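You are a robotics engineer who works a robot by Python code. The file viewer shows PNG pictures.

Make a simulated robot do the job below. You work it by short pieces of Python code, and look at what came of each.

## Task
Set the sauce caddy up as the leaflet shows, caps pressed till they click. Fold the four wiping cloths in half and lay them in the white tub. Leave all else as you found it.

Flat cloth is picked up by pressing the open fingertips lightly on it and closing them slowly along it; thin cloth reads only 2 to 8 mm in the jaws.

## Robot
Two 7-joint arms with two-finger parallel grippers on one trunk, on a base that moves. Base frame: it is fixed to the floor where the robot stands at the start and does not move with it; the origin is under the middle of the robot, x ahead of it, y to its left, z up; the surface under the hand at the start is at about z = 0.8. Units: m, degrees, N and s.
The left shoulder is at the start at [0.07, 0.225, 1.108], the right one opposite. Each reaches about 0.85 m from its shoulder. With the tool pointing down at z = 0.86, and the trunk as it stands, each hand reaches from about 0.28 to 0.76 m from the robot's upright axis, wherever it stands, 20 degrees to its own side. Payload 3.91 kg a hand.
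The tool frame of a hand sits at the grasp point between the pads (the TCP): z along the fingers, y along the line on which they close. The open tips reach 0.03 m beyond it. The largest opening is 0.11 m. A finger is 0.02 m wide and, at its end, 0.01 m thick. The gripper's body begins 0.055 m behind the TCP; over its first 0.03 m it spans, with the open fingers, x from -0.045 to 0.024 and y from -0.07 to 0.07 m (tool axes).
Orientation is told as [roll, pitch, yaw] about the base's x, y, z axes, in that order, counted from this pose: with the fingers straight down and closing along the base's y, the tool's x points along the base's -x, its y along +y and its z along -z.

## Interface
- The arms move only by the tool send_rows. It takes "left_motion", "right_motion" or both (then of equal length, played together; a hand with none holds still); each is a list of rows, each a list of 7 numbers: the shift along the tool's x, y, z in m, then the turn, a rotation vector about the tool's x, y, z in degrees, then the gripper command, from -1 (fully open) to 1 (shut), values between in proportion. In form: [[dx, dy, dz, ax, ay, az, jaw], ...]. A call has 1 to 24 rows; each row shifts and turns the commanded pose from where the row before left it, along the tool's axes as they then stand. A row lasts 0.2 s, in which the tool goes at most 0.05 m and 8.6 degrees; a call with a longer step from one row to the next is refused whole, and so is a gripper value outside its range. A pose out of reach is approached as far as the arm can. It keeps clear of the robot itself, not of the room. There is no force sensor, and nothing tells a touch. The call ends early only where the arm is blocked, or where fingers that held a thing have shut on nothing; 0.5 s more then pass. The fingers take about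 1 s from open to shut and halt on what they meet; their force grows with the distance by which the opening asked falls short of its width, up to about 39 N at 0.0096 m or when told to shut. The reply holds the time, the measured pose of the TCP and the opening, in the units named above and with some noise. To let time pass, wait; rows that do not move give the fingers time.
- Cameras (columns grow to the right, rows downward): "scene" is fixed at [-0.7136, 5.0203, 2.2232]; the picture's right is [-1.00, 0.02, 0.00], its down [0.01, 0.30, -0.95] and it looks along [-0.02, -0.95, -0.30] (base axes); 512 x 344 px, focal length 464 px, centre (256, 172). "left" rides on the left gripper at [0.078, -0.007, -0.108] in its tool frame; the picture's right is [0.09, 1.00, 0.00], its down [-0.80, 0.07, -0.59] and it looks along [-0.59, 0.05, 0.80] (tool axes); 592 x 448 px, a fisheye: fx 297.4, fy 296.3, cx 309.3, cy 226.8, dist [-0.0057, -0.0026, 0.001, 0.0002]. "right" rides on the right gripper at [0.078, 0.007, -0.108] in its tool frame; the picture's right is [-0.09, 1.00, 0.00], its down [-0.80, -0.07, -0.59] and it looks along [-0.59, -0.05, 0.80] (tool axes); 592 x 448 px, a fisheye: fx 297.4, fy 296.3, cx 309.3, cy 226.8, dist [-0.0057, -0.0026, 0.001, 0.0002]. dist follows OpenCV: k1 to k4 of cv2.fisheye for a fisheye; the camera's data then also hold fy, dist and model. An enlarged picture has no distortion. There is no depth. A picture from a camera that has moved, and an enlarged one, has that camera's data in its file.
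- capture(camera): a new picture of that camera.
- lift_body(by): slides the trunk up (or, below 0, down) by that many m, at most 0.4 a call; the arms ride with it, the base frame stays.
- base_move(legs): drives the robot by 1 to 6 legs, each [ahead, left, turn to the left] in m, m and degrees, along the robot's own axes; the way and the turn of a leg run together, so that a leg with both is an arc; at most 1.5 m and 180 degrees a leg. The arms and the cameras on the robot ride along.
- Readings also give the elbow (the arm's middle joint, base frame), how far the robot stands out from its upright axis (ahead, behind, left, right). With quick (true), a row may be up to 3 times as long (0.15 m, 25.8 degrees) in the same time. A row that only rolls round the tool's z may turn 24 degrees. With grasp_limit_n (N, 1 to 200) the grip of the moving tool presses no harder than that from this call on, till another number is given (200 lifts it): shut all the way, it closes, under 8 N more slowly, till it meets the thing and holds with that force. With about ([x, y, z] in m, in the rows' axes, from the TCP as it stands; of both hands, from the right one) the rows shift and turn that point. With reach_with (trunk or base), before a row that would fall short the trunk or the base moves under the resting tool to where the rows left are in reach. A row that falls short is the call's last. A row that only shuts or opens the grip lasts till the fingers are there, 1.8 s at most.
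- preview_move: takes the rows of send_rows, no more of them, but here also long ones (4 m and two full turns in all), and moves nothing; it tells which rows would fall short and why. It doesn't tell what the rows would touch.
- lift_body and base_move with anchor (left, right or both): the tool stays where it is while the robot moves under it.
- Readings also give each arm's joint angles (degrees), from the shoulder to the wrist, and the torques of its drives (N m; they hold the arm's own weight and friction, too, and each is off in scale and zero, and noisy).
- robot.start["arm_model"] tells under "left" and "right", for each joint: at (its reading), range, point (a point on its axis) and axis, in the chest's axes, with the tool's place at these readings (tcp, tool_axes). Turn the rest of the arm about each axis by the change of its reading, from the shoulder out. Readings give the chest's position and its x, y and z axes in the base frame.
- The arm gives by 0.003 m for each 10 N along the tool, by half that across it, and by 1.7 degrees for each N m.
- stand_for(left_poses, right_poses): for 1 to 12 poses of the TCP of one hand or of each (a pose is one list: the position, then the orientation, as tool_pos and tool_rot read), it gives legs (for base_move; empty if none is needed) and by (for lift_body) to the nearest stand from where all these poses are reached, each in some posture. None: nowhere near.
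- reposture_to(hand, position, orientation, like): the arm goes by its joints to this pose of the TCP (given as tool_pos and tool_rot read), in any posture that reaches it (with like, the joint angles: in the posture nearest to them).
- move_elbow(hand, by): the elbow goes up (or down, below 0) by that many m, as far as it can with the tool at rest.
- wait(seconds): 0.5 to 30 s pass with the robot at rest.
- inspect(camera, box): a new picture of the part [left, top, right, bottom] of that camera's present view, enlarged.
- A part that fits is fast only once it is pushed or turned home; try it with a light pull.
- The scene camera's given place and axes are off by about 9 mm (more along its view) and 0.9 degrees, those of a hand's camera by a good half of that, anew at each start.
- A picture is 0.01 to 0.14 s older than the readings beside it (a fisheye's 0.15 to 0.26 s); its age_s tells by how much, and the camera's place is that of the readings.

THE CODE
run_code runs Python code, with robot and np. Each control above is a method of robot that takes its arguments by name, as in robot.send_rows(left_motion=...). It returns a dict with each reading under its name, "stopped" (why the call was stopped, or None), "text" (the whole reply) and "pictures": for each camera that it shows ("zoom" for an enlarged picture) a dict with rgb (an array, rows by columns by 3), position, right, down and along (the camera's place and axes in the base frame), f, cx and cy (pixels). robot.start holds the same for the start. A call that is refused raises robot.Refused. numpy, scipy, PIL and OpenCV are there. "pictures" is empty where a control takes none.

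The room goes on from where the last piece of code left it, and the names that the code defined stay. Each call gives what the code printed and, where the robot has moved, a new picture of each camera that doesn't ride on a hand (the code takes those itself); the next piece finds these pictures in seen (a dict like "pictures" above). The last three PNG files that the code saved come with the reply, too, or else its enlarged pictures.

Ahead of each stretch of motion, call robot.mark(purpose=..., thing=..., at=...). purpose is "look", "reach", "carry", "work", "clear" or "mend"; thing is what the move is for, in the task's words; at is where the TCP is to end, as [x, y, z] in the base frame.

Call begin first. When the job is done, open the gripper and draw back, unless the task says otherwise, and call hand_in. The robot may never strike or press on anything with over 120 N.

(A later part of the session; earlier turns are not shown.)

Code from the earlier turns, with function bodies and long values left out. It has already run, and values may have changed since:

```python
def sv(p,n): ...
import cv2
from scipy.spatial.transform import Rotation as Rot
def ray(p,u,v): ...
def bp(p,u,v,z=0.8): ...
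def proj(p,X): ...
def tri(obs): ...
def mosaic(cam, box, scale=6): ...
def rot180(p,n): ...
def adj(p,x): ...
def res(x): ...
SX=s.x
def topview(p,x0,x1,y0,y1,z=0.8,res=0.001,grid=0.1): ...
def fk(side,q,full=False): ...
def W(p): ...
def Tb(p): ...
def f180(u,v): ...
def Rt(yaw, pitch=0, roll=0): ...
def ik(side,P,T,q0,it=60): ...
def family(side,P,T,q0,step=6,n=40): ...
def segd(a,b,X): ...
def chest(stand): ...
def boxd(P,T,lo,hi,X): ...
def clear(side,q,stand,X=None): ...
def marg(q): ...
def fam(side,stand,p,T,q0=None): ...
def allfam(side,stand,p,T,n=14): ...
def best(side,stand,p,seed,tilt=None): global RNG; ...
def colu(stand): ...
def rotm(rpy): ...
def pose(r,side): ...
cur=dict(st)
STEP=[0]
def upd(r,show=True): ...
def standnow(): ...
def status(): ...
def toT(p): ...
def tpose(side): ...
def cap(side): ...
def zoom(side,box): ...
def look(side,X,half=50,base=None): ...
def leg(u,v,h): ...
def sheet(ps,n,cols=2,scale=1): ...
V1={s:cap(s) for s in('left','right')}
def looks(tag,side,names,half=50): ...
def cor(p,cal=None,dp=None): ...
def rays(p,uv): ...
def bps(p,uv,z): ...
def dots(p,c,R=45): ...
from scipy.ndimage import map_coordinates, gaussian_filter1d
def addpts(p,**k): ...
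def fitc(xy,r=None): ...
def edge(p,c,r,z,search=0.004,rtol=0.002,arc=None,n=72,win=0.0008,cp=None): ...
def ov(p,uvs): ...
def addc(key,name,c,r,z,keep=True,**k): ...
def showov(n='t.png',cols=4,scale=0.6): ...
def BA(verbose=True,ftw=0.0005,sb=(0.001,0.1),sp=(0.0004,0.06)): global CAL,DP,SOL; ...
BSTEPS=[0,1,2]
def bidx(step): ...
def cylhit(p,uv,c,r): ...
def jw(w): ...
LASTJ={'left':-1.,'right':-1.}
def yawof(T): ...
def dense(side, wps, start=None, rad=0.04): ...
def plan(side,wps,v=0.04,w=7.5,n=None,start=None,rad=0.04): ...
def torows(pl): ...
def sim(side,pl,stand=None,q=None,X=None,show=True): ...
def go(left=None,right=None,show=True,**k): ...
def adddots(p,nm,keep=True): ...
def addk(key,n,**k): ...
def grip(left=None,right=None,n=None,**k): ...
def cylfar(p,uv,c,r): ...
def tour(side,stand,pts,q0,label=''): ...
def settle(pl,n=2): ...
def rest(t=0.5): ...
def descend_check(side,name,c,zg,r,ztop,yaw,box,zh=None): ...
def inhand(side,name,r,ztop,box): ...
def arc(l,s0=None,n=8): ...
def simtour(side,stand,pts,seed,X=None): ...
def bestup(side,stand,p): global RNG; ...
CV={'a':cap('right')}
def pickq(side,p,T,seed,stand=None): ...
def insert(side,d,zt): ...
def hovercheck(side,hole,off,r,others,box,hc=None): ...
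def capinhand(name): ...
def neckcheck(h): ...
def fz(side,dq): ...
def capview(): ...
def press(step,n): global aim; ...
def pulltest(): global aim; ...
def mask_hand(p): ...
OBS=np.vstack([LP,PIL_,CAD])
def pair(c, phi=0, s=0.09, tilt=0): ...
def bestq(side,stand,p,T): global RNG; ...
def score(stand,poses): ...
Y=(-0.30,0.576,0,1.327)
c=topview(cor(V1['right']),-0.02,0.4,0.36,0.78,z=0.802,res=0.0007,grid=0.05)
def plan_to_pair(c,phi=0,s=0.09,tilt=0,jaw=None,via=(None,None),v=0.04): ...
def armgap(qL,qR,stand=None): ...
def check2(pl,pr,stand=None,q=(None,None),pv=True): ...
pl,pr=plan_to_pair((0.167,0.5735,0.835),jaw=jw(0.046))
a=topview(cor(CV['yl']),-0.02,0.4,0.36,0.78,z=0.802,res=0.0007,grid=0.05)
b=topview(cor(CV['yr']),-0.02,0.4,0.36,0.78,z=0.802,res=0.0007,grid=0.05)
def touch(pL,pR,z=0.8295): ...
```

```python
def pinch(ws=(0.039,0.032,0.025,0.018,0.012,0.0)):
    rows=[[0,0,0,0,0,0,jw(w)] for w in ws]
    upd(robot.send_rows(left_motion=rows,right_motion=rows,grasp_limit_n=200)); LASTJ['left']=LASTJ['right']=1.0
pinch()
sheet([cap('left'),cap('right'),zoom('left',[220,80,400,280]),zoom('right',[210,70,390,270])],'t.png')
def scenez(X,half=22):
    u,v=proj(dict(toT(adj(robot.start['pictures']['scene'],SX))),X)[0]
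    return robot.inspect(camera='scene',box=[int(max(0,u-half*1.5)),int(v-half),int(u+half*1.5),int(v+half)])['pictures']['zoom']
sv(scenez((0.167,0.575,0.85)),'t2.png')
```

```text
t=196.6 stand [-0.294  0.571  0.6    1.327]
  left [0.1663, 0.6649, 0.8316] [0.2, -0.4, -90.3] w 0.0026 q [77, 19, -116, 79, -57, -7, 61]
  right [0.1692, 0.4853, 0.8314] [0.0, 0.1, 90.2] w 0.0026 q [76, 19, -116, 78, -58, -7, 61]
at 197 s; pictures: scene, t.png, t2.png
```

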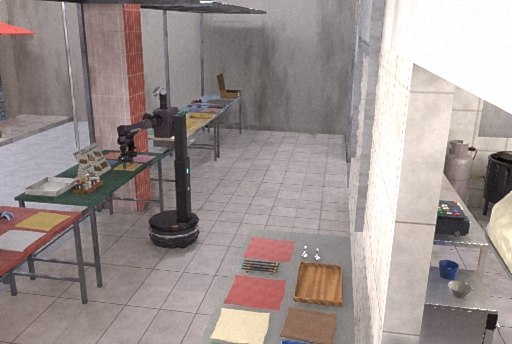

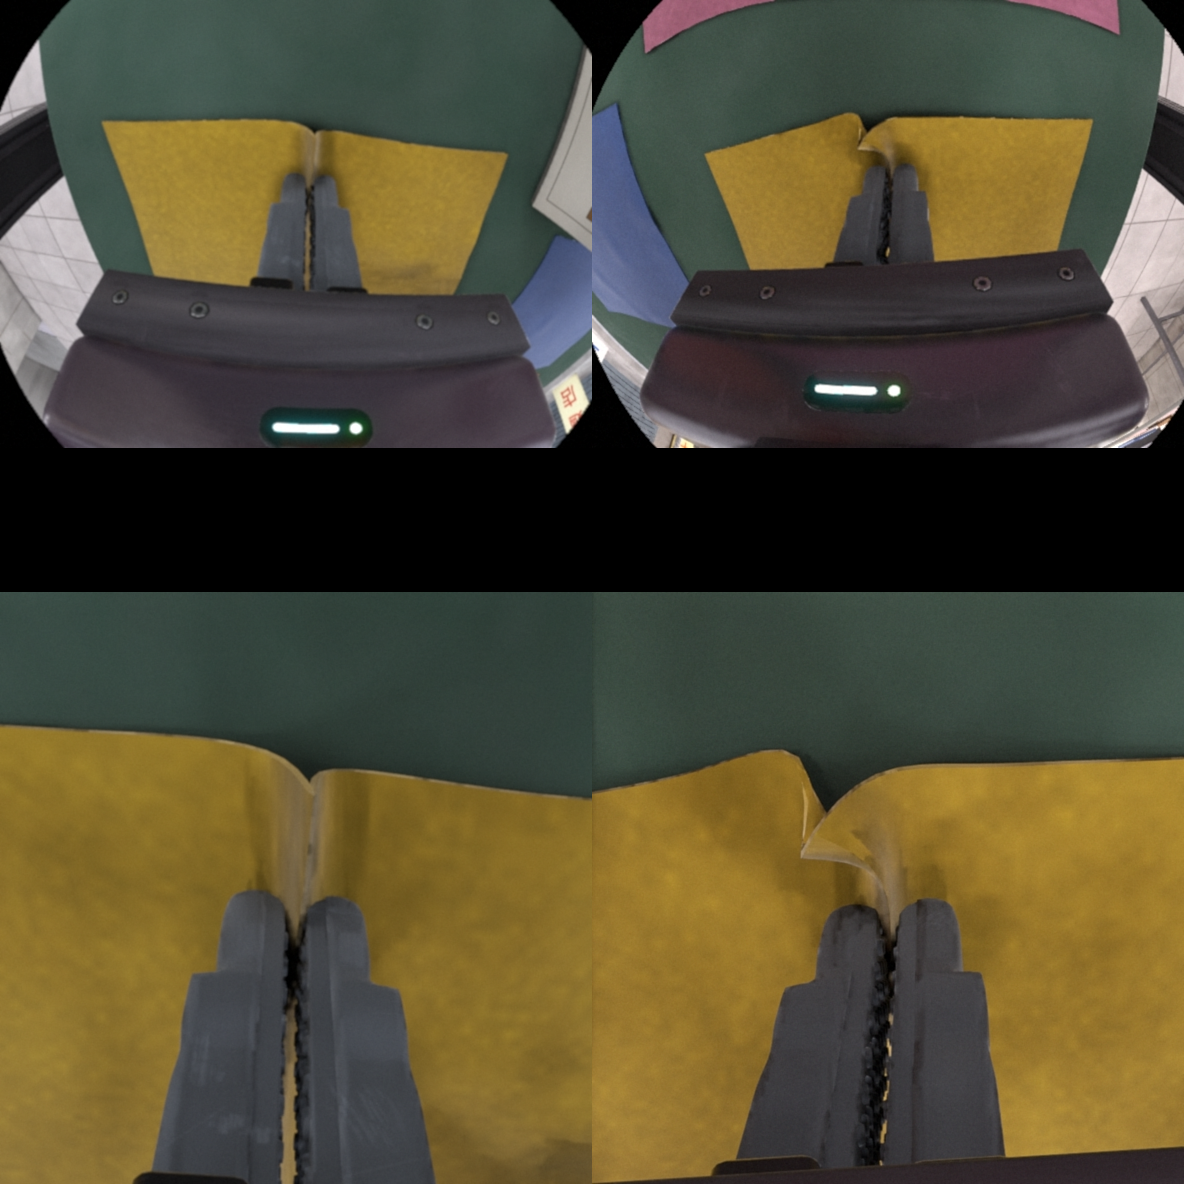

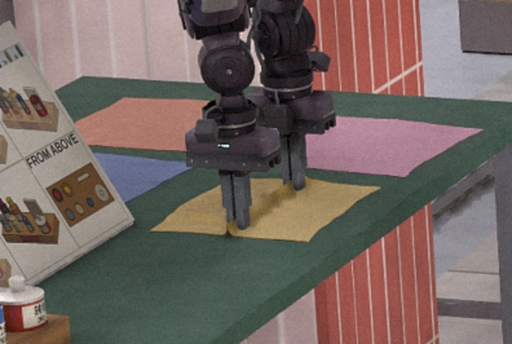

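```python
def pairnow():
    (pl,Tl),(pr,Tr)=tpose('left'),tpose('right'); a=pl+0.03*Tl[:,2]; b=pr+0.03*Tr[:,2]; d=a-b
    phi=np.degrees(np.arctan2(-d[0],d[1])); f=np.array([np.cos(np.radians(phi)),np.sin(np.radians(phi)),0])
    tilt=np.degrees(np.arcsin((Tl[:,2]+Tr[:,2])@f/2))
    return np.r_[(a+b)/2,phi,np.linalg.norm(d)/2,tilt]
def pairplan(wps,v=0.035,w=5,rad=0.05,jaw=None,start=None,n=None):
    # wps: rows of (u,v,z of the tips' midpoint, phi, half spacing, tilt)
    Wp=np.array([pairnow() if start is None else start]+[list(p) for p in wps],float); N=60
    X=np.vstack([np.linspace(Wp[i],Wp[i+1],N,endpoint=False) for i in range(len(Wp)-1)]+[Wp[-1:]])
    for i in range(1,len(Wp)-1):
        l0=np.linalg.norm(Wp[i,:3]-Wp[i-1,:3]);l1=np.linalg.norm(Wp[i+1,:3]-Wp[i,:3]); d=min(rad,0.48*l0,0.48*l1)
        if d<1e-3: continue
        a=max(1,int(N*d/l0));b=max(1,int(N*d/l1)); A_=X[i*N-a].copy();B_=X[i*N+b].copy()
        for k in range(-a,b+1):
            s=0.5+0.5*k/(a if k<0 else b); X[i*N+k]=(1-s)**2*A_+2*s*(1-s)*Wp[i]+s*s*B_
    D=np.diff(X,axis=0); c=np.r_[0,np.cumsum(np.maximum(np.maximum((np.linalg.norm(D[:,:3],axis=1)+0.0016*np.abs(D[:,3]))/v,np.hypot(D[:,3],D[:,5])/w),1e-6))]
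    m=max(int(np.ceil(c[-1]+2)),n or 0); sp=np.minimum(1,np.minimum((np.arange(m)+1)/2.5,(m-np.arange(m))/3.0)); s=np.r_[0,np.cumsum(sp)]; s=s/s[-1]*c[-1]
    Xs=np.stack([np.interp(s,c,X[:,k]) for k in range(6)],1); out=([],[])
    for x in Xs:
        for k,(p,T) in enumerate(pair(x[:3],x[3],x[4],x[5])): out[k].append((p,T,LASTJ[('left','right')[k]] if jaw is None else jaw))
    return out
def flatview(c,half=0.2,z=0.802,res=0.0007):
    return [topview(cor(cap(s)),c[0]-half,c[0]+half,c[1]-half,c[1]+half,z=z,res=res,grid=0.05) for s in('left','right')]
fv=flatview((0.167,0.575))
x=pairnow(); print(x)
pl,pr=pairplan([(x[0],x[1],1.06,x[3],x[4]+0.001,0)],v=0.025); check2(pl,pr)
robot.mark(purpose='work',thing='yellow wiping cloth, folded by its middle line',at=W([x[0],x[1],1.09]).tolist())
go(pl,pr,show=False); rest()
sheet(fv+[cap('left'),cap('right')],'t.png'); sv(scenez((0.167,0.575,1.0)),'t2.png')
```

```text
[0.1678 0.5749 0.8015 0.904  0.0897 0.0952]
left rows 13 err 0.0000 clear 0.078@0 margins [ 67.  41.  31.  44.   2. 104. 100.] end [ 103.   28. -102.  100.  -82.   11.   72.]
right rows 13 err 0.0000 clear 0.166@0 margins [ 66.  41.  31.  44.   2. 104. 100.] end [ 104.   27. -103.  100.  -82.   11.   72.]
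arm gap 0.073
every row is in reach
t=200.2 stand [-0.294  0.571  0.6    1.327]
  left [0.1661, 0.6666, 1.0892] [0.0, -0.6, -90.2] w 0.0023 q [115, 26, -116, 104, -70, 18, 76]
  right [0.1695, 0.4844, 1.0888] [-0.1, -0.1, 90.1] w 0.0023 q [114, 26, -115, 104, -71, 17, 77]
at 200 s; pictures: scene, t.png, t2.png
```

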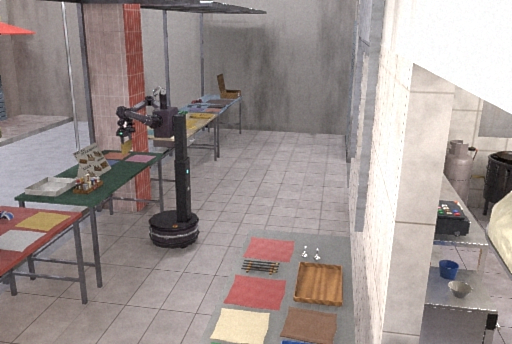

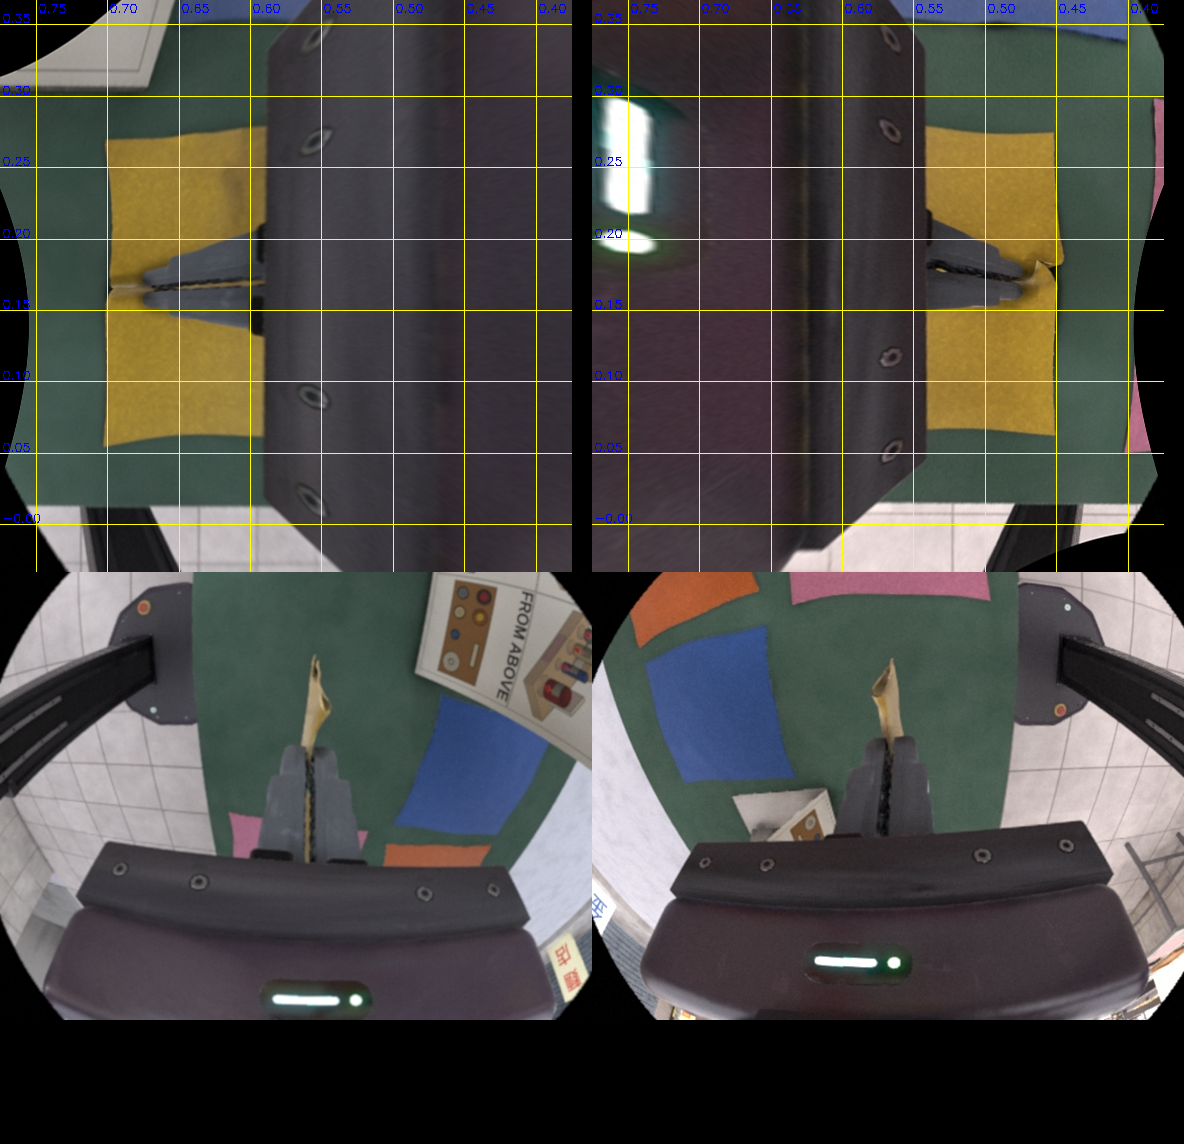

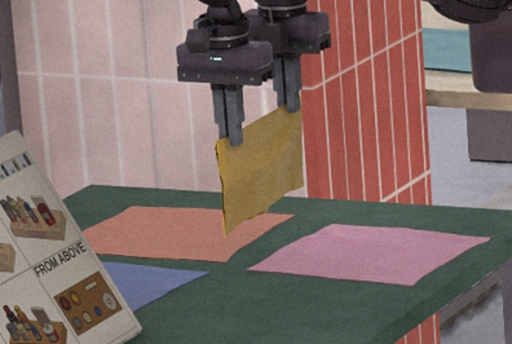

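```python
CV['y2l']=cap('left'); CV['y2r']=cap('right')
def legs_to(stands):
    out=[]; s0=standnow()
    for u,v,h in stands:
        d=Rot.from_euler('z',-s0[2],degrees=True).apply([u-s0[0],v-s0[1],0])[:2]; a=np.radians(h-s0[2])
        if abs(a)>1e-4: d=np.linalg.solve(np.array([[np.sin(a),np.cos(a)-1],[1-np.cos(a),np.sin(a)]])/a,d)
        out.append(([float(d[0]),float(d[1]),float(h-s0[2])],s0)); s0=(u,v,h,s0[3])
    return out
def drive(stands,hang=0.0,do=True):
    L=legs_to(stands); c0,R0=chest(standnow()); rel=[]
    if hang:
        x=pairnow(); lf=np.array([-np.sin(np.radians(x[3])),np.cos(np.radians(x[3])),0])
        rel=np.array([R0.T@(x[:3]+t*lf-[0,0,z]-c0) for t in np.linspace(-0.125,0.125,9) for z in np.linspace(0,hang,4)])
    ca=cc=cb=9; col=-9
    for l,s0 in L:
        for s in arc(l,s0,14):
            ca=min(ca,*[clear(k,cur[k+'_joint angles'],s,OBS) for k in('left','right')]); col=max(col,colu(s))
            cb=min(cb,*[np.hypot(max(0,0.02-s[0]),s[1]-v)-0.27 for v in(0.06,1.535)])
            if hang:
                c,R=chest(s); X=rel@R.T+c; cc=min(cc,np.linalg.norm(X[:,None]-OBS[None],axis=2).min())
    print('arms %.3f cloth %.3f column %.3f base-legs %.3f'%(ca,cc,col,cb),[np.round(l,3).tolist() for l,_ in L])
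    assert ca>0.03 and cc>0.025 and col<-0.035 and cb>0.03
    if do: upd(robot.base_move(legs=[l for l,_ in L]))
TUB=(-0.025,1.205,12)
robot.mark(purpose='carry',thing='folded yellow cloth to the white tub',at=W([0.55,1.345,0.845]).tolist())
drive([(-0.25,1.205,12),TUB],hang=0.107)
CV['tl']=cap('left'); CV['tr']=cap('right')
a=topview(cor(CV['tl']),0.3,0.75,1.12,1.57,z=0.845,res=0.00075,grid=0.05); b=topview(cor(CV['tr']),0.3,0.75,1.12,1.57,z=0.845,res=0.00075,grid=0.05)
sheet([a,b,CV['tl'],CV['tr']],'t.png'); print(pairnow())
```

```text
arms 0.104 cloth 0.038 column -0.063 base-legs 0.063 [[0.114, 0.626, 11.4], [0.22, -0.047, 0.0]]
t=206.4 stand [-0.02   1.208 11.6    1.327]
  left [0.4144, 1.3908, 1.0889] [0.0, -0.5, -79.0] w 0.0023 q [115, 26, -116, 104, -70, 18, 76]
  right [0.4526, 1.2127, 1.0884] [0.0, -0.1, 101.3] w 0.0023 q [114, 26, -115, 104, -71, 17, 77]
[ 0.4335  1.3016  1.0587 12.1101  0.0909 -0.0041]
at 207 s; pictures: scene, t.png
```

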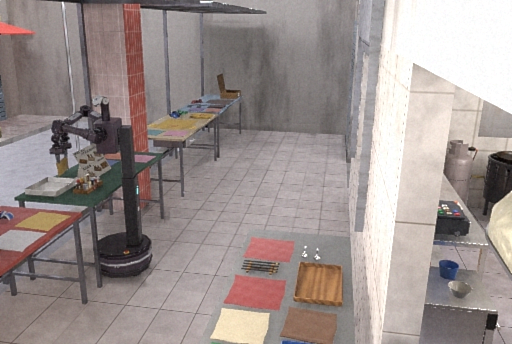

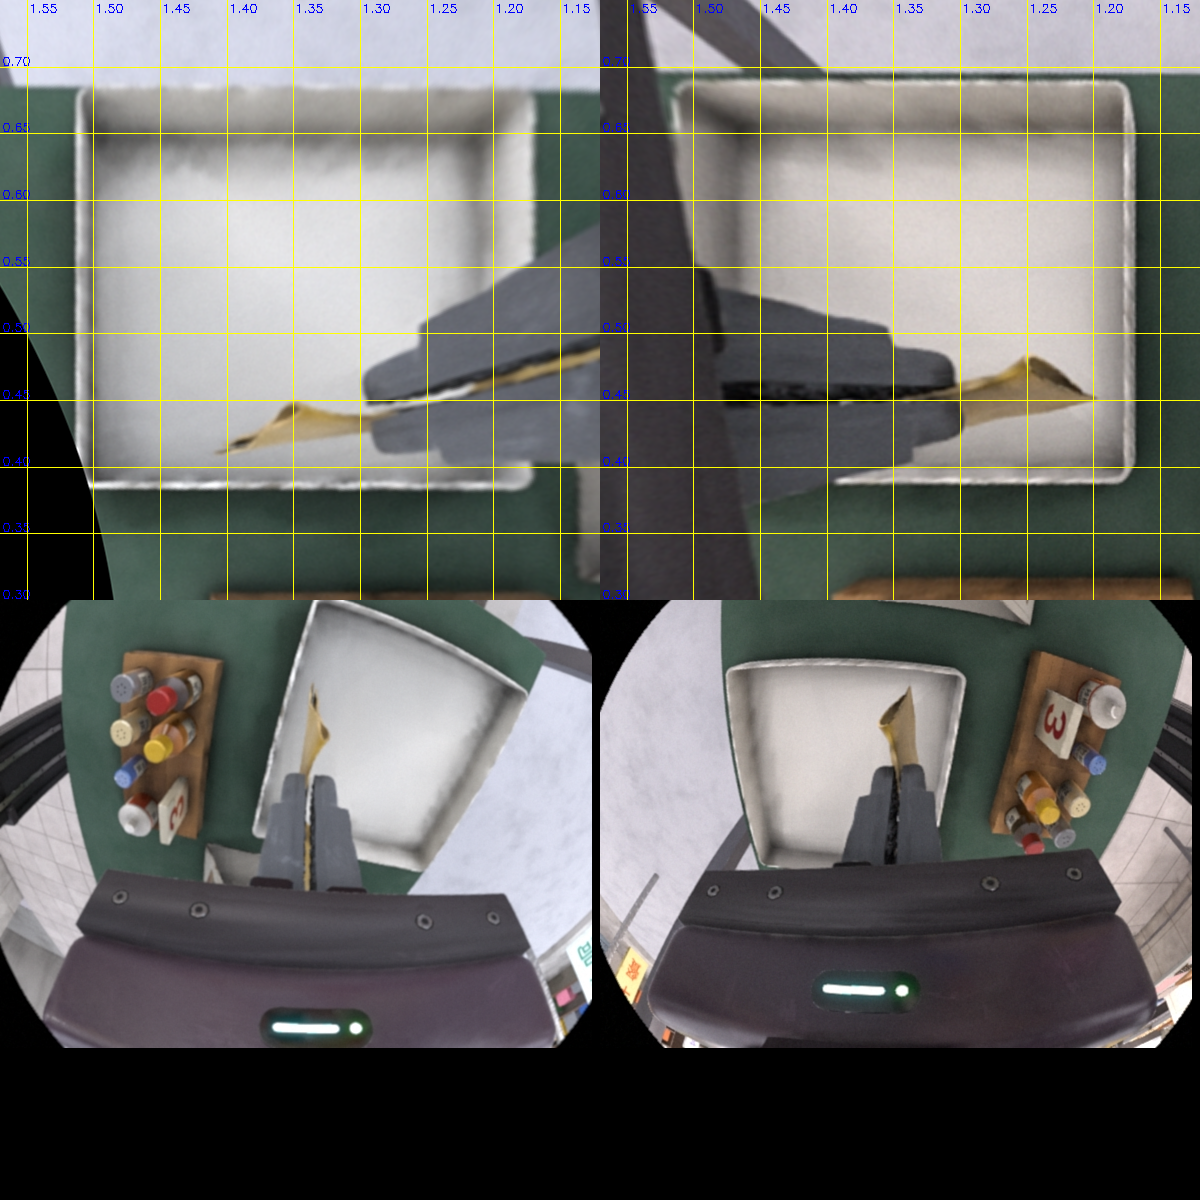

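```python
def laypath(zf,u_touch=0.662,u_end=0.548,sg=1,vc=1.342,L=0.105):
    x=pairnow(); s=x[4]; t=22*sg; d=u_end-u_touch
    a=pairplan([(0.5*(x[0]+u_touch),vc,x[2]-0.03,0,s,t*0.6),(u_touch,vc,max(0.975,zf+L+0.045),0,s,t),(u_touch,vc,zf+L+0.014,0,s,t)],v=0.03,rad=0.04)
    st_=(u_touch,vc,zf+L+0.014,0,s,t)
    b=pairplan([(u_touch+0.54*d,vc,zf+0.068,0,s,t),(u_touch+0.88*d,vc,zf+0.031,0,s,t),(u_end,vc,zf+0.011,0,s,t)],v=0.016,rad=0.03,start=st_)
    return a,b
a,b=laypath(0.804)
q=check2(*a); check2(*b,q=q,pv=False)
t=robot.preview_move(left_motion=torows(a[0])[::1]+torows(b[0])[:24-len(a[0])+1],right_motion=torows(a[1])+torows(b[1])[:24-len(a[1])+1])['text']; print(t,len(a[0]),len(b[0]))
go(*a,show=False); rest()
sheet([cap('left'),cap('right'),scenez((0.6,1.34,0.88))],'t.png'); print(pairnow(),[clear(k,cur[k+'_joint angles'],standnow(),OBS) for k in('left','right')])
```

```text
left rows 13 err 0.0000 clear 0.159@0 margins [56. 26. 17. 41. 14. 97. 96.] end [  89.    3. -130.   43.  -41.   13.   43.]
right rows 13 err 0.0000 clear 0.103@4 margins [57. 27. 18. 43. 13. 97. 91.] end [  92.    4. -129.   54.  -50.    3.   70.]
arm gap 0.068
every row is in reach
left rows 12 err 0.0000 clear 0.146@12 margins [ 81.  26.  15.  41.  43. 102. 124.] end [  83.   15. -132.   69.  -32.   -8.   48.]
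right rows 12 err 0.0000 clear 0.079@12 margins [78. 27. 16. 52. 34. 99. 91.] end [  83.    6. -131.   71.  -45.  -16.   81.]
arm gap 0.068
every row is in reach 14 13
t=211.5 stand [-0.02   1.208 11.6    1.327]
  left [0.6521, 1.4273, 0.9518] [22.1, -0.4, -91.3] w 0.0023 q [90, 5, -127, 47, -42, 10, 42]
  right [0.6511, 1.2492, 0.9507] [-22.0, -0.2, 89.1] w 0.0023 q [93, 6, -128, 58, -50, 1, 72]
[ 0.6628  1.338   0.9234 -0.3331  0.0889 22.0454] [np.float64(0.27905292719305763), np.float64(0.12490077769750985)]
at 212 s; pictures: scene, t.png
```

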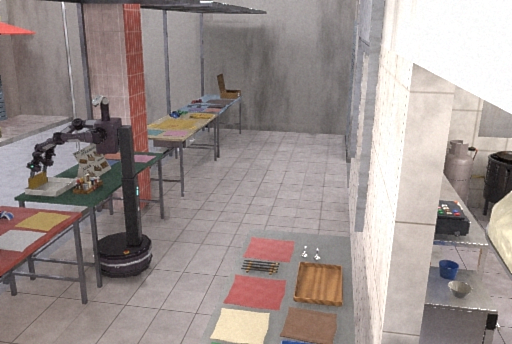

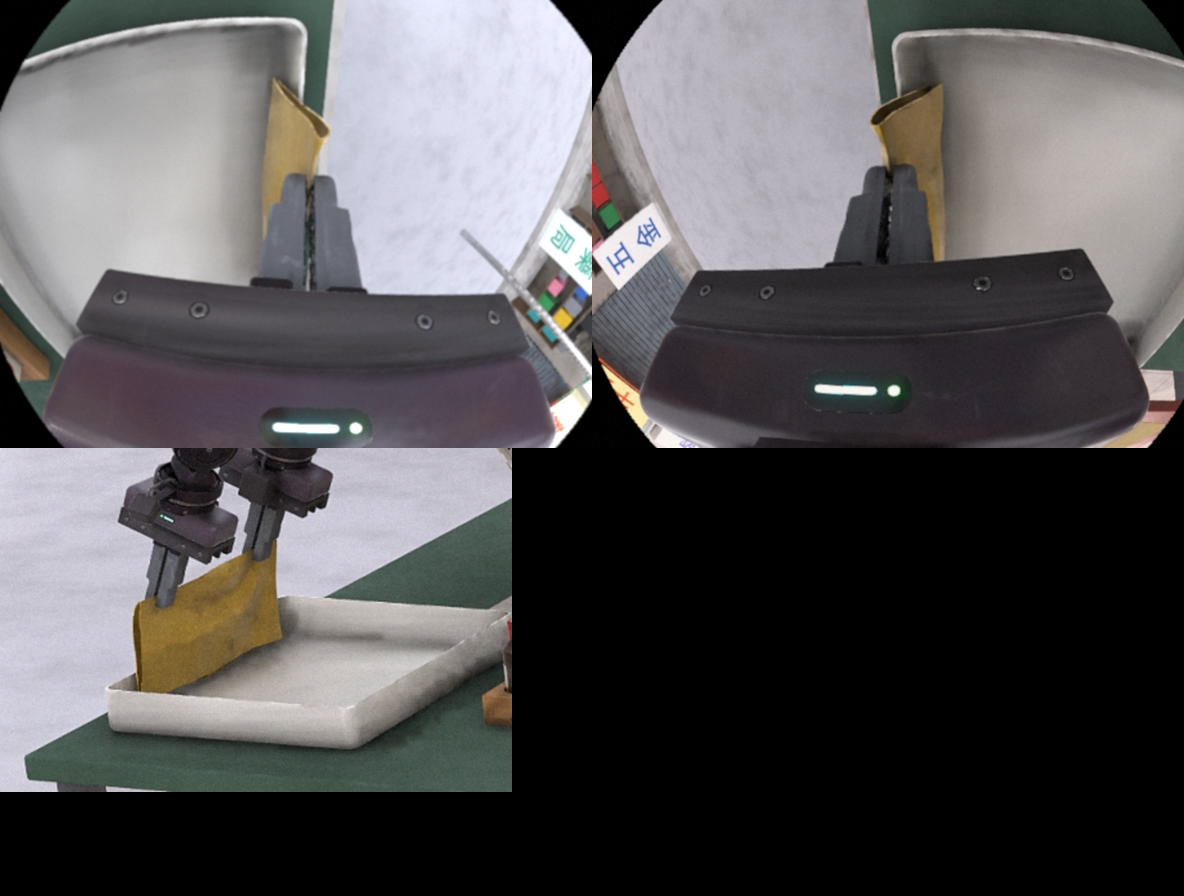

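```python
robot.mark(purpose='carry',thing='folded yellow cloth, laid in the white tub',at=W([0.537,1.34,0.843]).tolist())
go(*b,show=False); rest()
sheet([cap('left'),cap('right'),scenez((0.6,1.34,0.85))],'t.png'); print(pairnow(),[clear(k,cur[k+'_joint angles'],standnow(),OBS) for k in('left','right')])
sheet(flatview((0.55,1.34),z=0.807),'t2.png')
```

```text
t=215.6 stand [-0.02   1.208 11.6    1.327]
  left [0.5382, 1.4286, 0.8432] [22.1, -0.5, -91.3] w 0.0023 q [81, 19, -124, 71, -35, -12, 42]
  right [0.5366, 1.251, 0.8432] [-22.0, -0.1, 89.1] w 0.0023 q [80, 10, -124, 72, -48, -21, 77]
[ 0.5487  1.3395  0.8154 -0.5269  0.0886 22.0456] [np.float64(0.14201474874968695), np.float64(0.07201039752585862)]
at 216 s; pictures: scene, t.png, t2.png
```

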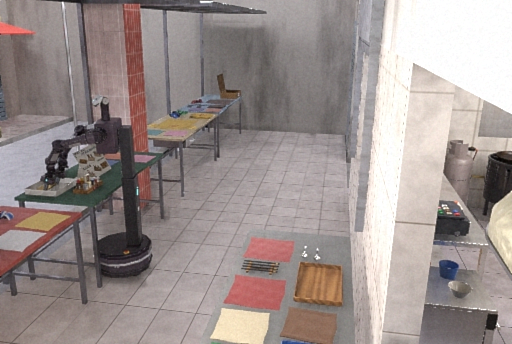

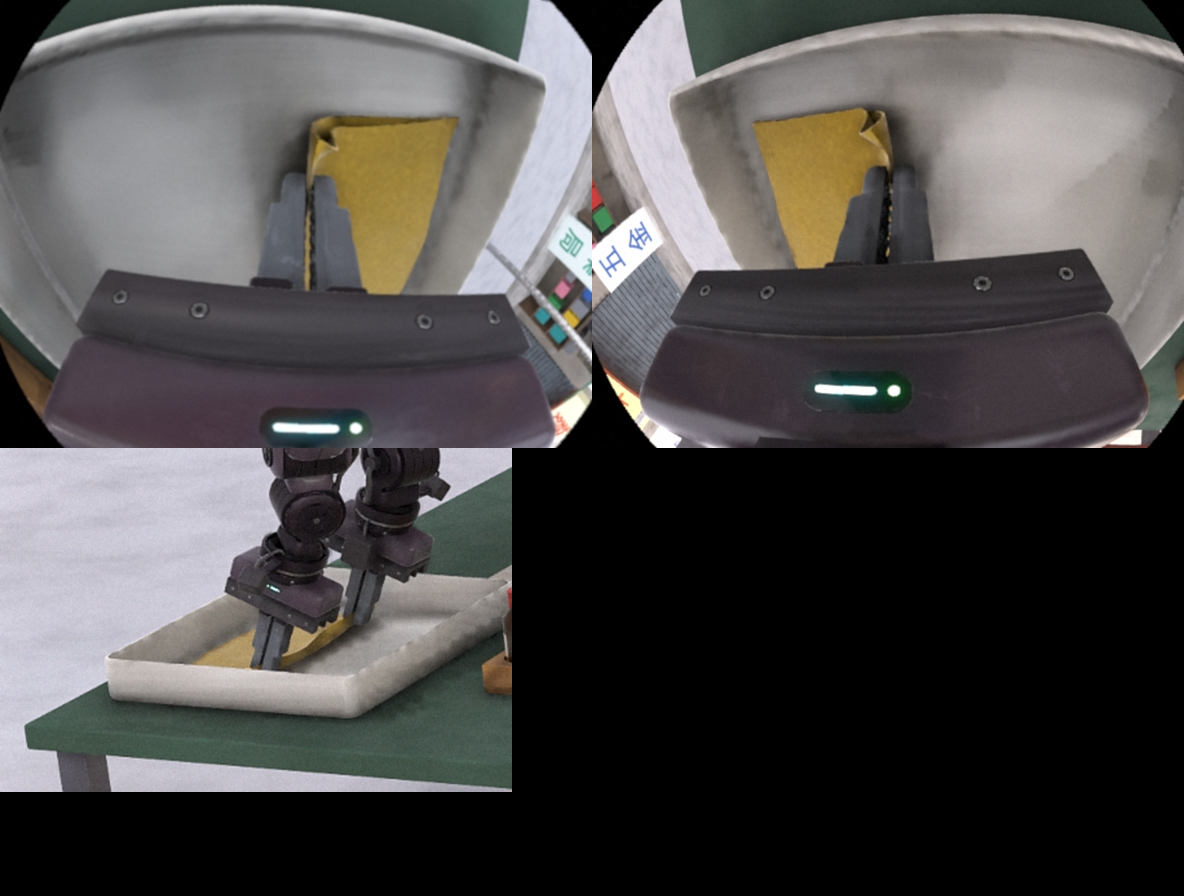

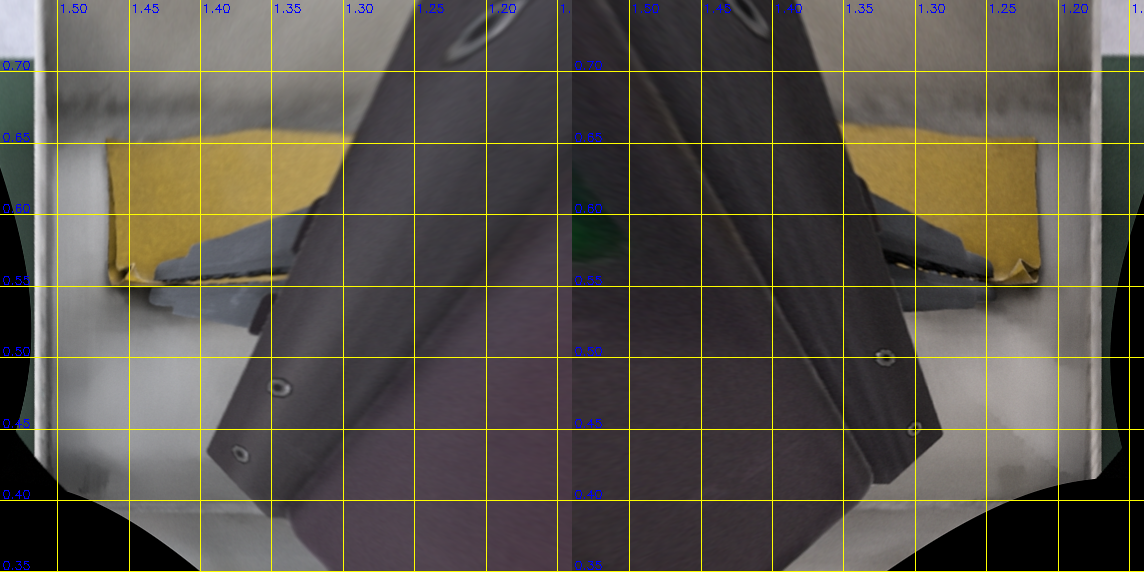

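```python
def release(sg=1):
    rows=[[0,0,0,0,0,0,jw(0.022)]]
    upd(robot.send_rows(left_motion=rows,right_motion=rows),False); LASTJ['left']=LASTJ['right']=jw(0.022)
    x=pairnow(); z1=[cap('left'),cap('right')]
    pl,pr=pairplan([(x[0]-sg*0.032,x[1],x[2]+0.006,x[3],x[4],x[5]),(x[0]-sg*0.045,x[1],x[2]+0.08,x[3],x[4],x[5]*0.6)],v=0.016,rad=0.015)
    check2(pl,pr); go(pl,pr,show=False); rest(); return z1
robot.mark(purpose='clear',thing='folded yellow cloth',at=W([0.5,1.34,0.93]).tolist())
z1=release()
sheet(z1+[cap('left'),cap('right')],'t.png'); sheet(flatview((0.55,1.34),z=0.807)+[scenez((0.6,1.34,0.83),15)],'t2.png')
```

```text
left rows 9 err 0.0000 clear 0.119@3 margins [ 79.  40.  22.  61.  33. 100. 124.] end [  91.   24. -120.   83.  -51.   -5.   48.]
right rows 9 err 0.0000 clear 0.045@9 margins [81. 32. 23. 60. 23. 92. 90.] end [  89.   15. -117.   84.  -61.  -12.   82.]
arm gap 0.077
every row is in reach
t=219.6 stand [-0.02   1.208 11.6    1.327]
  left [0.4971, 1.4293, 0.9243] [13.3, -0.5, -91.3] w 0.0223 q [92, 24, -121, 85, -51, -6, 48]
  right [0.4964, 1.2513, 0.9245] [-13.1, 0.0, 89.2] w 0.0223 q [89, 16, -116, 86, -62, -12, 83]
at 220 s; pictures: scene, t.png, t2.png
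```

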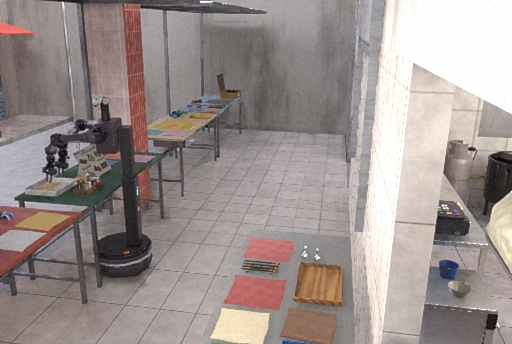

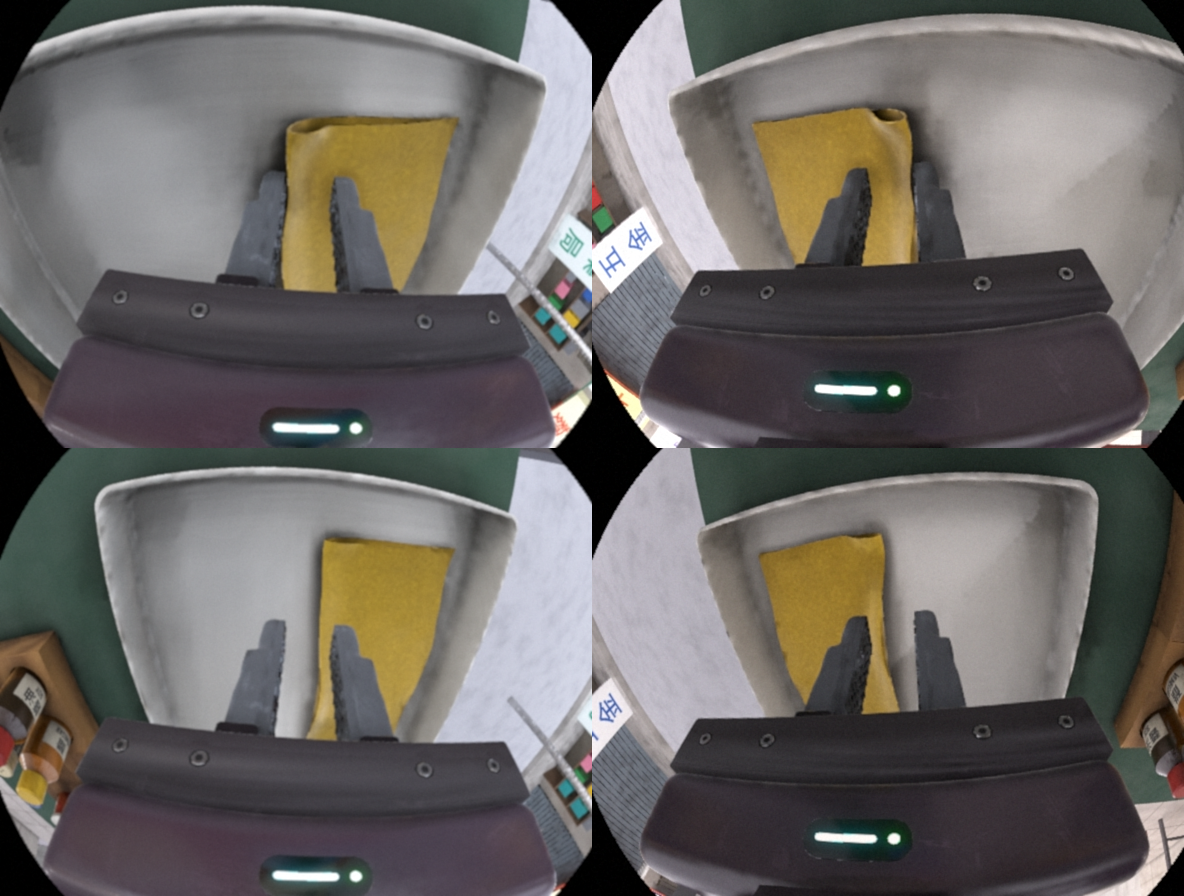

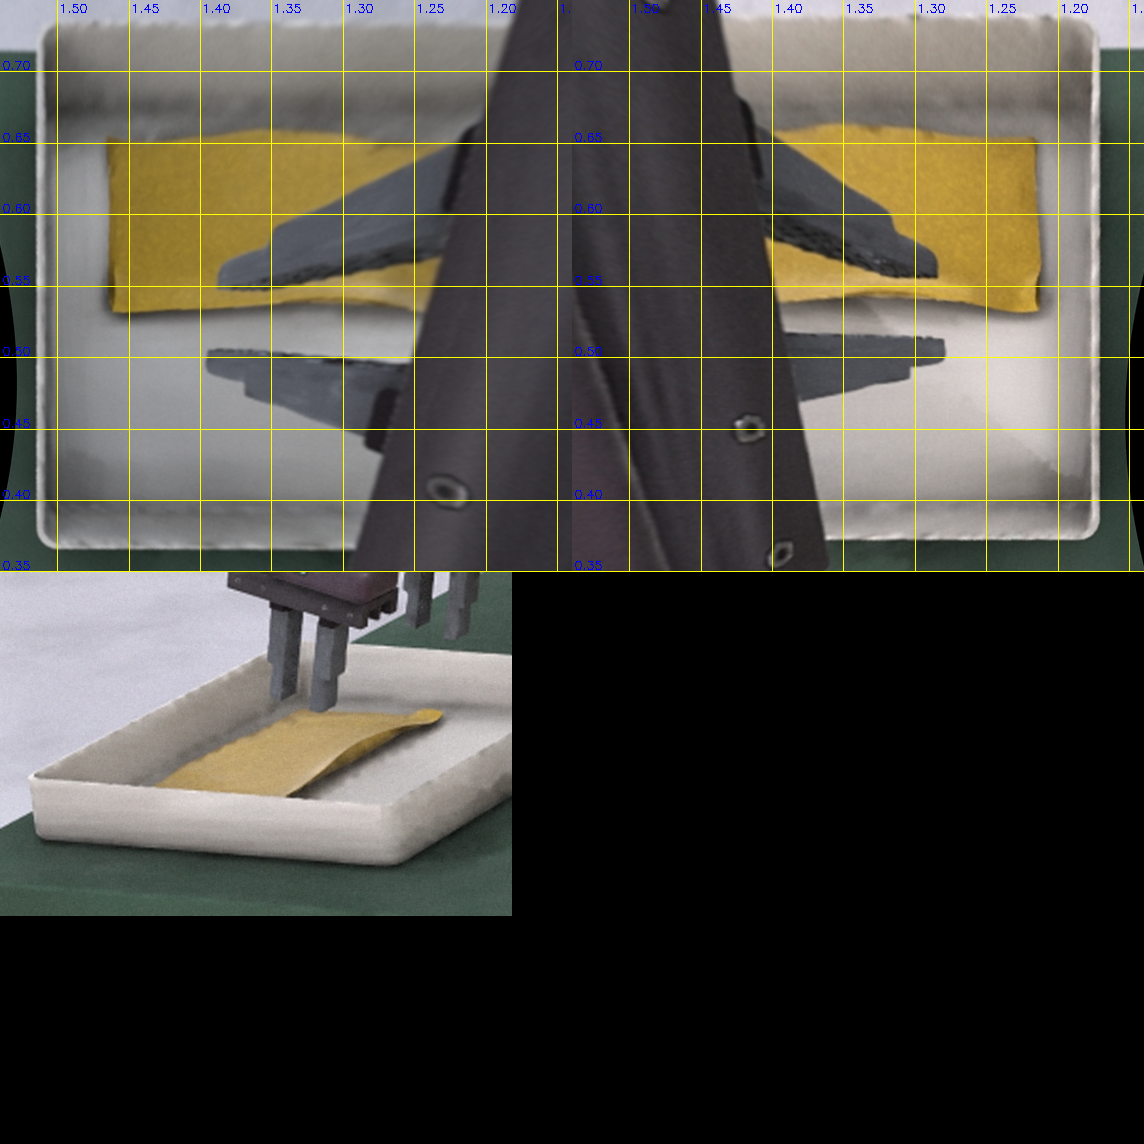

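```python
def to_carry():
    u,v,h,_=standnow(); x=pairnow(); c=np.array([u,v])+0.461*np.array([np.cos(np.radians(h)),np.sin(np.radians(h))])
    pl,pr=plan_to_pair((c[0],c[1],1.04),h,0.09,0,jw(0.046),via=[[(p,T,None)] for p,T in pair((x[0]-0.01,x[1],1.0),h*0.4,0.09,4)],v=0.04)
    check2(pl,pr); go(pl,pr,show=False)
robot.mark(purpose='reach',thing='pink wiping cloth',at=W([0.166,0.265,0.83]).tolist())
to_carry()
drive([(-0.25,1.205,12),(-0.295,0.297,-4)])
pl,pr=plan_to_pair((0.166,0.265,0.835),-4,jaw=jw(0.046)); check2(pl,pr)
CV['pl']=cap('left'); CV['pr']=cap('right')
sheet(flatview((0.166,0.265))+[CV['pl'],CV['pr']],'t.png')
```

```text
left rows 7 err 0.0000 clear 0.138@0 margins [ 65.  47.  26.  43.   8. 103.  99.] end [ 105.   27. -109.  101.  -76.   12.   73.]
right rows 7 err 0.0000 clear 0.044@1 margins [ 66.  38.  30.  44.   6. 104.  90.] end [ 104.   26. -107.  100.  -78.   11.   73.]
arm gap 0.069
every row is in reach
arms 0.094 cloth 9.000 column -0.059 base-legs 0.059 [[-0.226, 0.044, 0.4], [-0.109, -0.906, -16.0]]
t=227.9 stand [-0.305  0.305 -3.9    1.326]
  left [0.1636, 0.3594, 1.0703] [0.0, 0.4, -93.7] w 0.0464 q [112, 25, -115, 104, -70, 15, 77]
  right [0.1511, 0.1792, 1.0697] [-0.1, -0.2, 86.1] w 0.0461 q [111, 26, -114, 104, -71, 14, 77]
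left rows 7 err 0.0000 clear 0.272@7 margins [59. 37. 20. 43. 14. 99. 96.] end [  87.   14. -127.   81.  -52.    3.   69.]
right rows 7 err 0.0000 clear 0.272@7 margins [ 60.  39.  21.  43.  13. 100.  97.] end [  87.   16. -126.   82.  -53.    2.   67.]
arm gap 0.069
every row is in reach
at 228 s; pictures: scene, t.png
```

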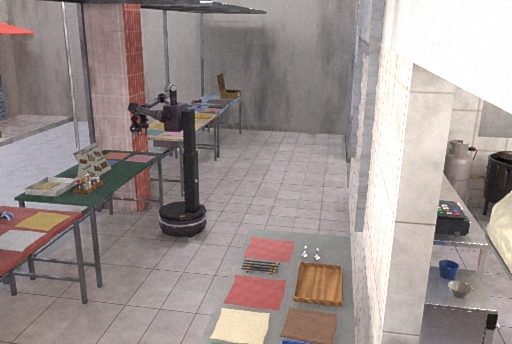

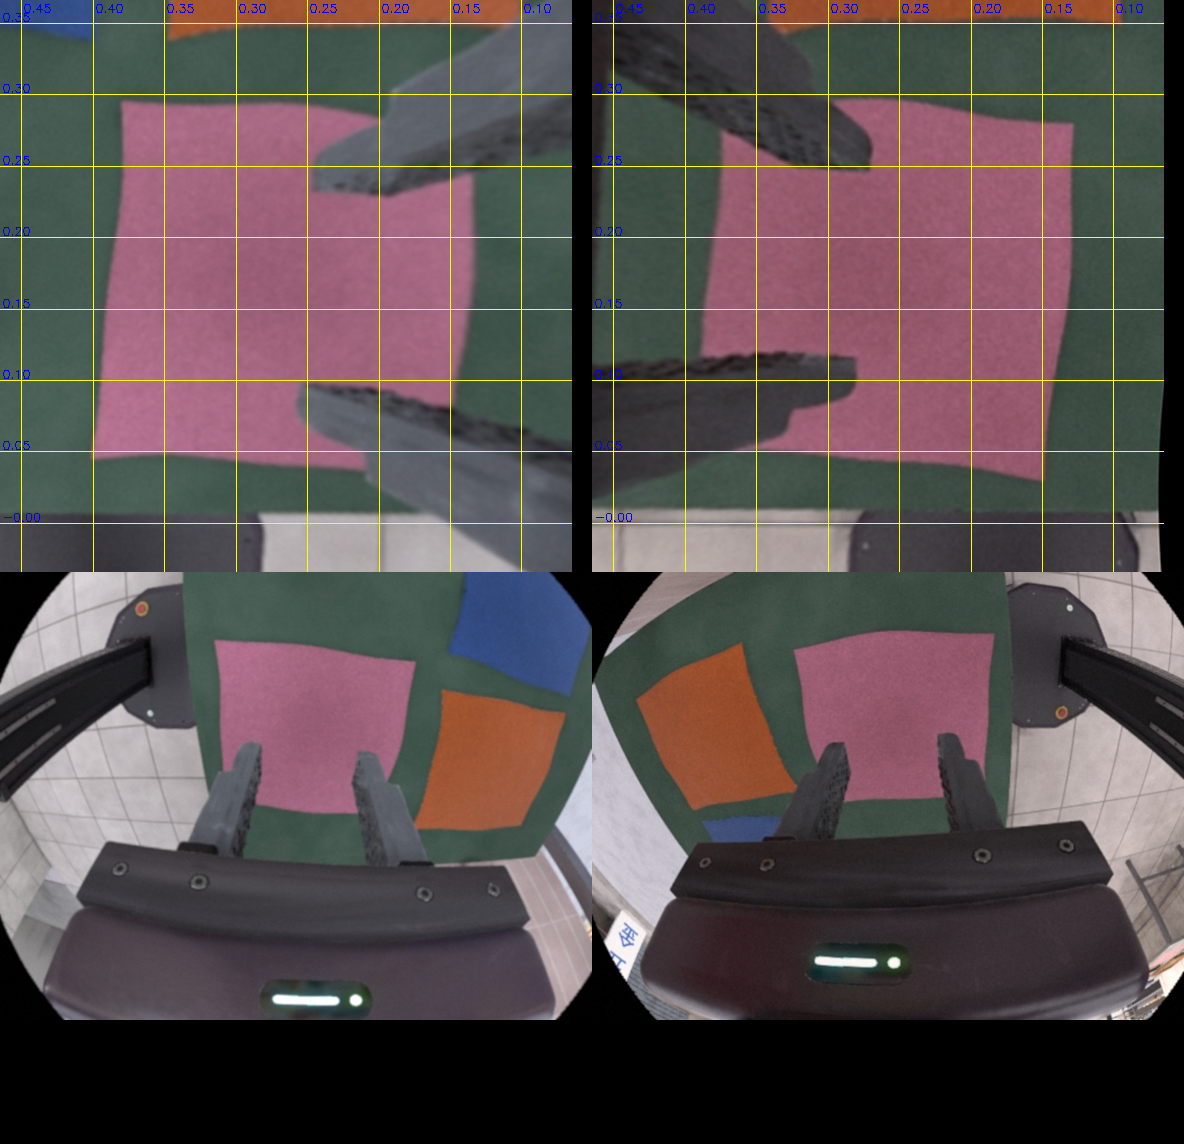

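```python
pl,pr=plan_to_pair((0.165,0.263,0.835),-3.8,0.092,jaw=jw(0.046))
go(pl,pr,show=False); rest()
def clothmid(side,hue,pt,phi):
    # edges of the cloth along the closing line through pt, a little outboard of the fingers
    p=cor(cap(side)); f=np.array([np.cos(np.radians(phi)),np.sin(np.radians(phi)),0]); l=np.array([-f[1],f[0],0])*(1 if side=='left' else -1)
    hsv=cv2.cvtColor(p['rgb'],cv2.COLOR_RGB2HSV).astype(float); dh=np.abs((hsv[...,0]-hue+90)%180-90); m=((dh<16)&(hsv[...,1]>70)).astype(np.float32)
    def samp(X):
        uv=proj(p,X); return map_coordinates(m,[uv[:,1],uv[:,0]],order=1)>0.5
    c=np.array([pt[0],pt[1],0.802]); t=np.arange(-0.165,0.165,0.0005); o=[]
    for k in(0.0,0.01):
        g=t[samp(c+k*l+t[:,None]*f)]; o.append((g.min(),g.max()))
    o=np.mean(o,0); t2=np.arange(0,0.06,0.0005); e=t2[samp(c+t2[:,None]*l)].max()
    print(side,'edges',o,'mid',o.mean().round(4),'to the side edge',e.round(4)); return c[:2]+o.mean()*f[:2],o[1]-o[0],e
mL=clothmid('left',166,tpose('left')[0],-3.8); mR=clothmid('right',166,tpose('right')[0],-3.8)
sheet(flatview((0.166,0.265)),'t.png')
```

```text
t=230.9 stand [-0.305  0.306 -3.9    1.326]
  left [0.1719, 0.3565, 0.8645] [-0.1, -0.2, -93.8] w 0.0464 q [88, 16, -126, 84, -53, 1, 70]
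  right [0.1608, 0.1732, 0.865] [-0.1, 0.0, 86.1] w 0.0461 q [88, 18, -126, 85, -53, 0, 68]
left edges [-0.1215  0.12  ] mid -0.0007 to the side edge 0.033
right edges [-0.1232  0.1208] mid -0.0012 to the side edge 0.038
at 231 s; pictures: scene, t.png
```

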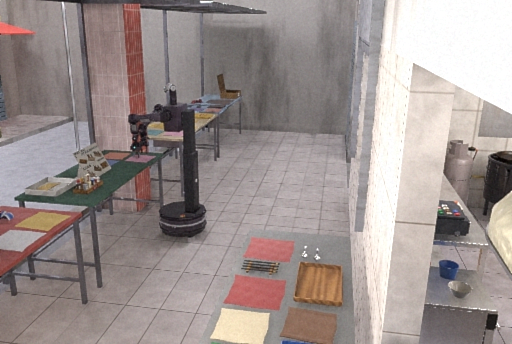

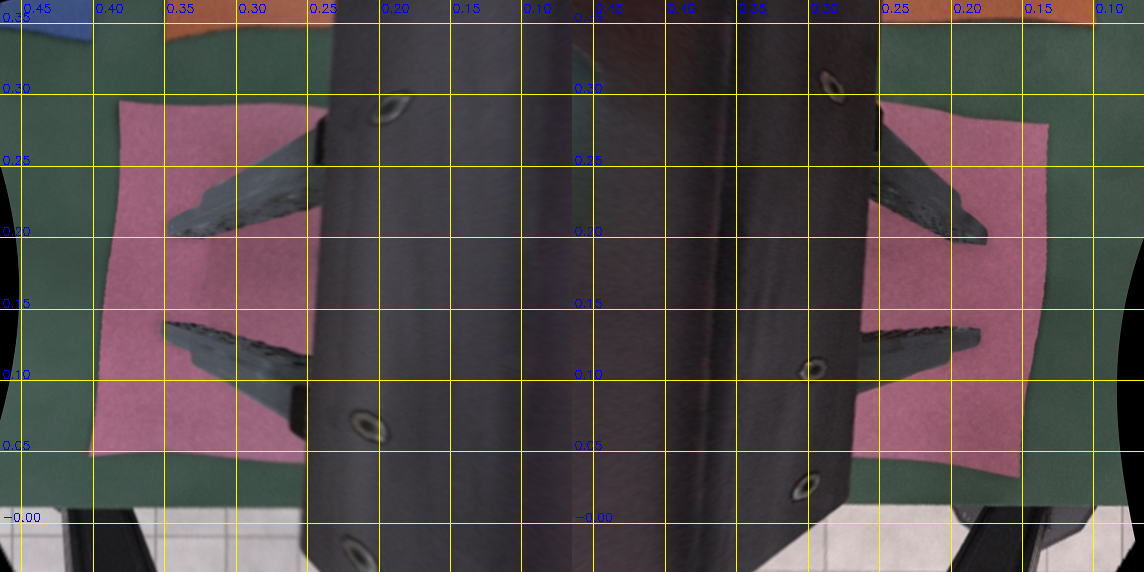

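```python
robot.mark(purpose='work',thing='pink wiping cloth, folded by its middle line',at=W([0.165,0.263,0.83]).tolist())
touch(mL[0]+[0.0012,0],mR[0]+[0,-0.002])
pinch((0.037,0.028,0.02,0.012,0.0))
z1=[cap('left'),cap('right')]
assert min(cur['left_grip_width'],cur['right_grip_width'])>0.0012
x=pairnow(); print(x)
pl,pr=pairplan([(x[0],x[1],1.06,x[3],x[4]+0.001,0)],v=0.027); check2(pl,pr)
go(pl,pr,show=False); rest()
sheet(z1+[cap('left'),cap('right')],'t.png'); sv(scenez((0.167,0.263,1.0)),'t2.png')
```

```text
left [0.1729 0.3563 0.8316] short 0.0021 F [ 0.3 -0.1  7.1]
right [0.1593 0.1708 0.8314] short 0.0019 F [-1.4 -0.8  5.7]
t=240.3 stand [-0.305  0.306 -3.9    1.327]
  left [0.1728, 0.3566, 0.8316] [0.1, -0.2, -94.1] w 0.0 q [84, 13, -128, 79, -49, 1, 68]
  right [0.1593, 0.1713, 0.8314] [0.0, 0.1, 86.3] w 0.0026 q [82, 17, -124, 80, -52, -2, 64]
Traceback (most recent call last):
  File "code92", line 6, in <module>
    assert min(cur['left_grip_width'],cur['right_grip_width'])>0.0012
           ^^^^^^^^^^^^^^^^^^^^^^^^^^^^^^^^^^^^^^^^^^^^^^^^^^^^^^^^^^
AssertionError
at 240 s; pictures: scene
```

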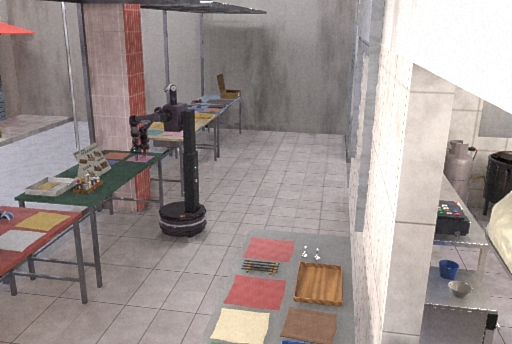

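```python
sheet([cap('left'),cap('right'),zoom('left',[220,80,400,280]),zoom('right',[210,70,390,270])],'t.png')
sheet(flatview((0.166,0.265))+[scenez((0.167,0.263,0.83),15)],'t2.png')
```

```text
at 240 s; pictures: t.png, t2.png
```

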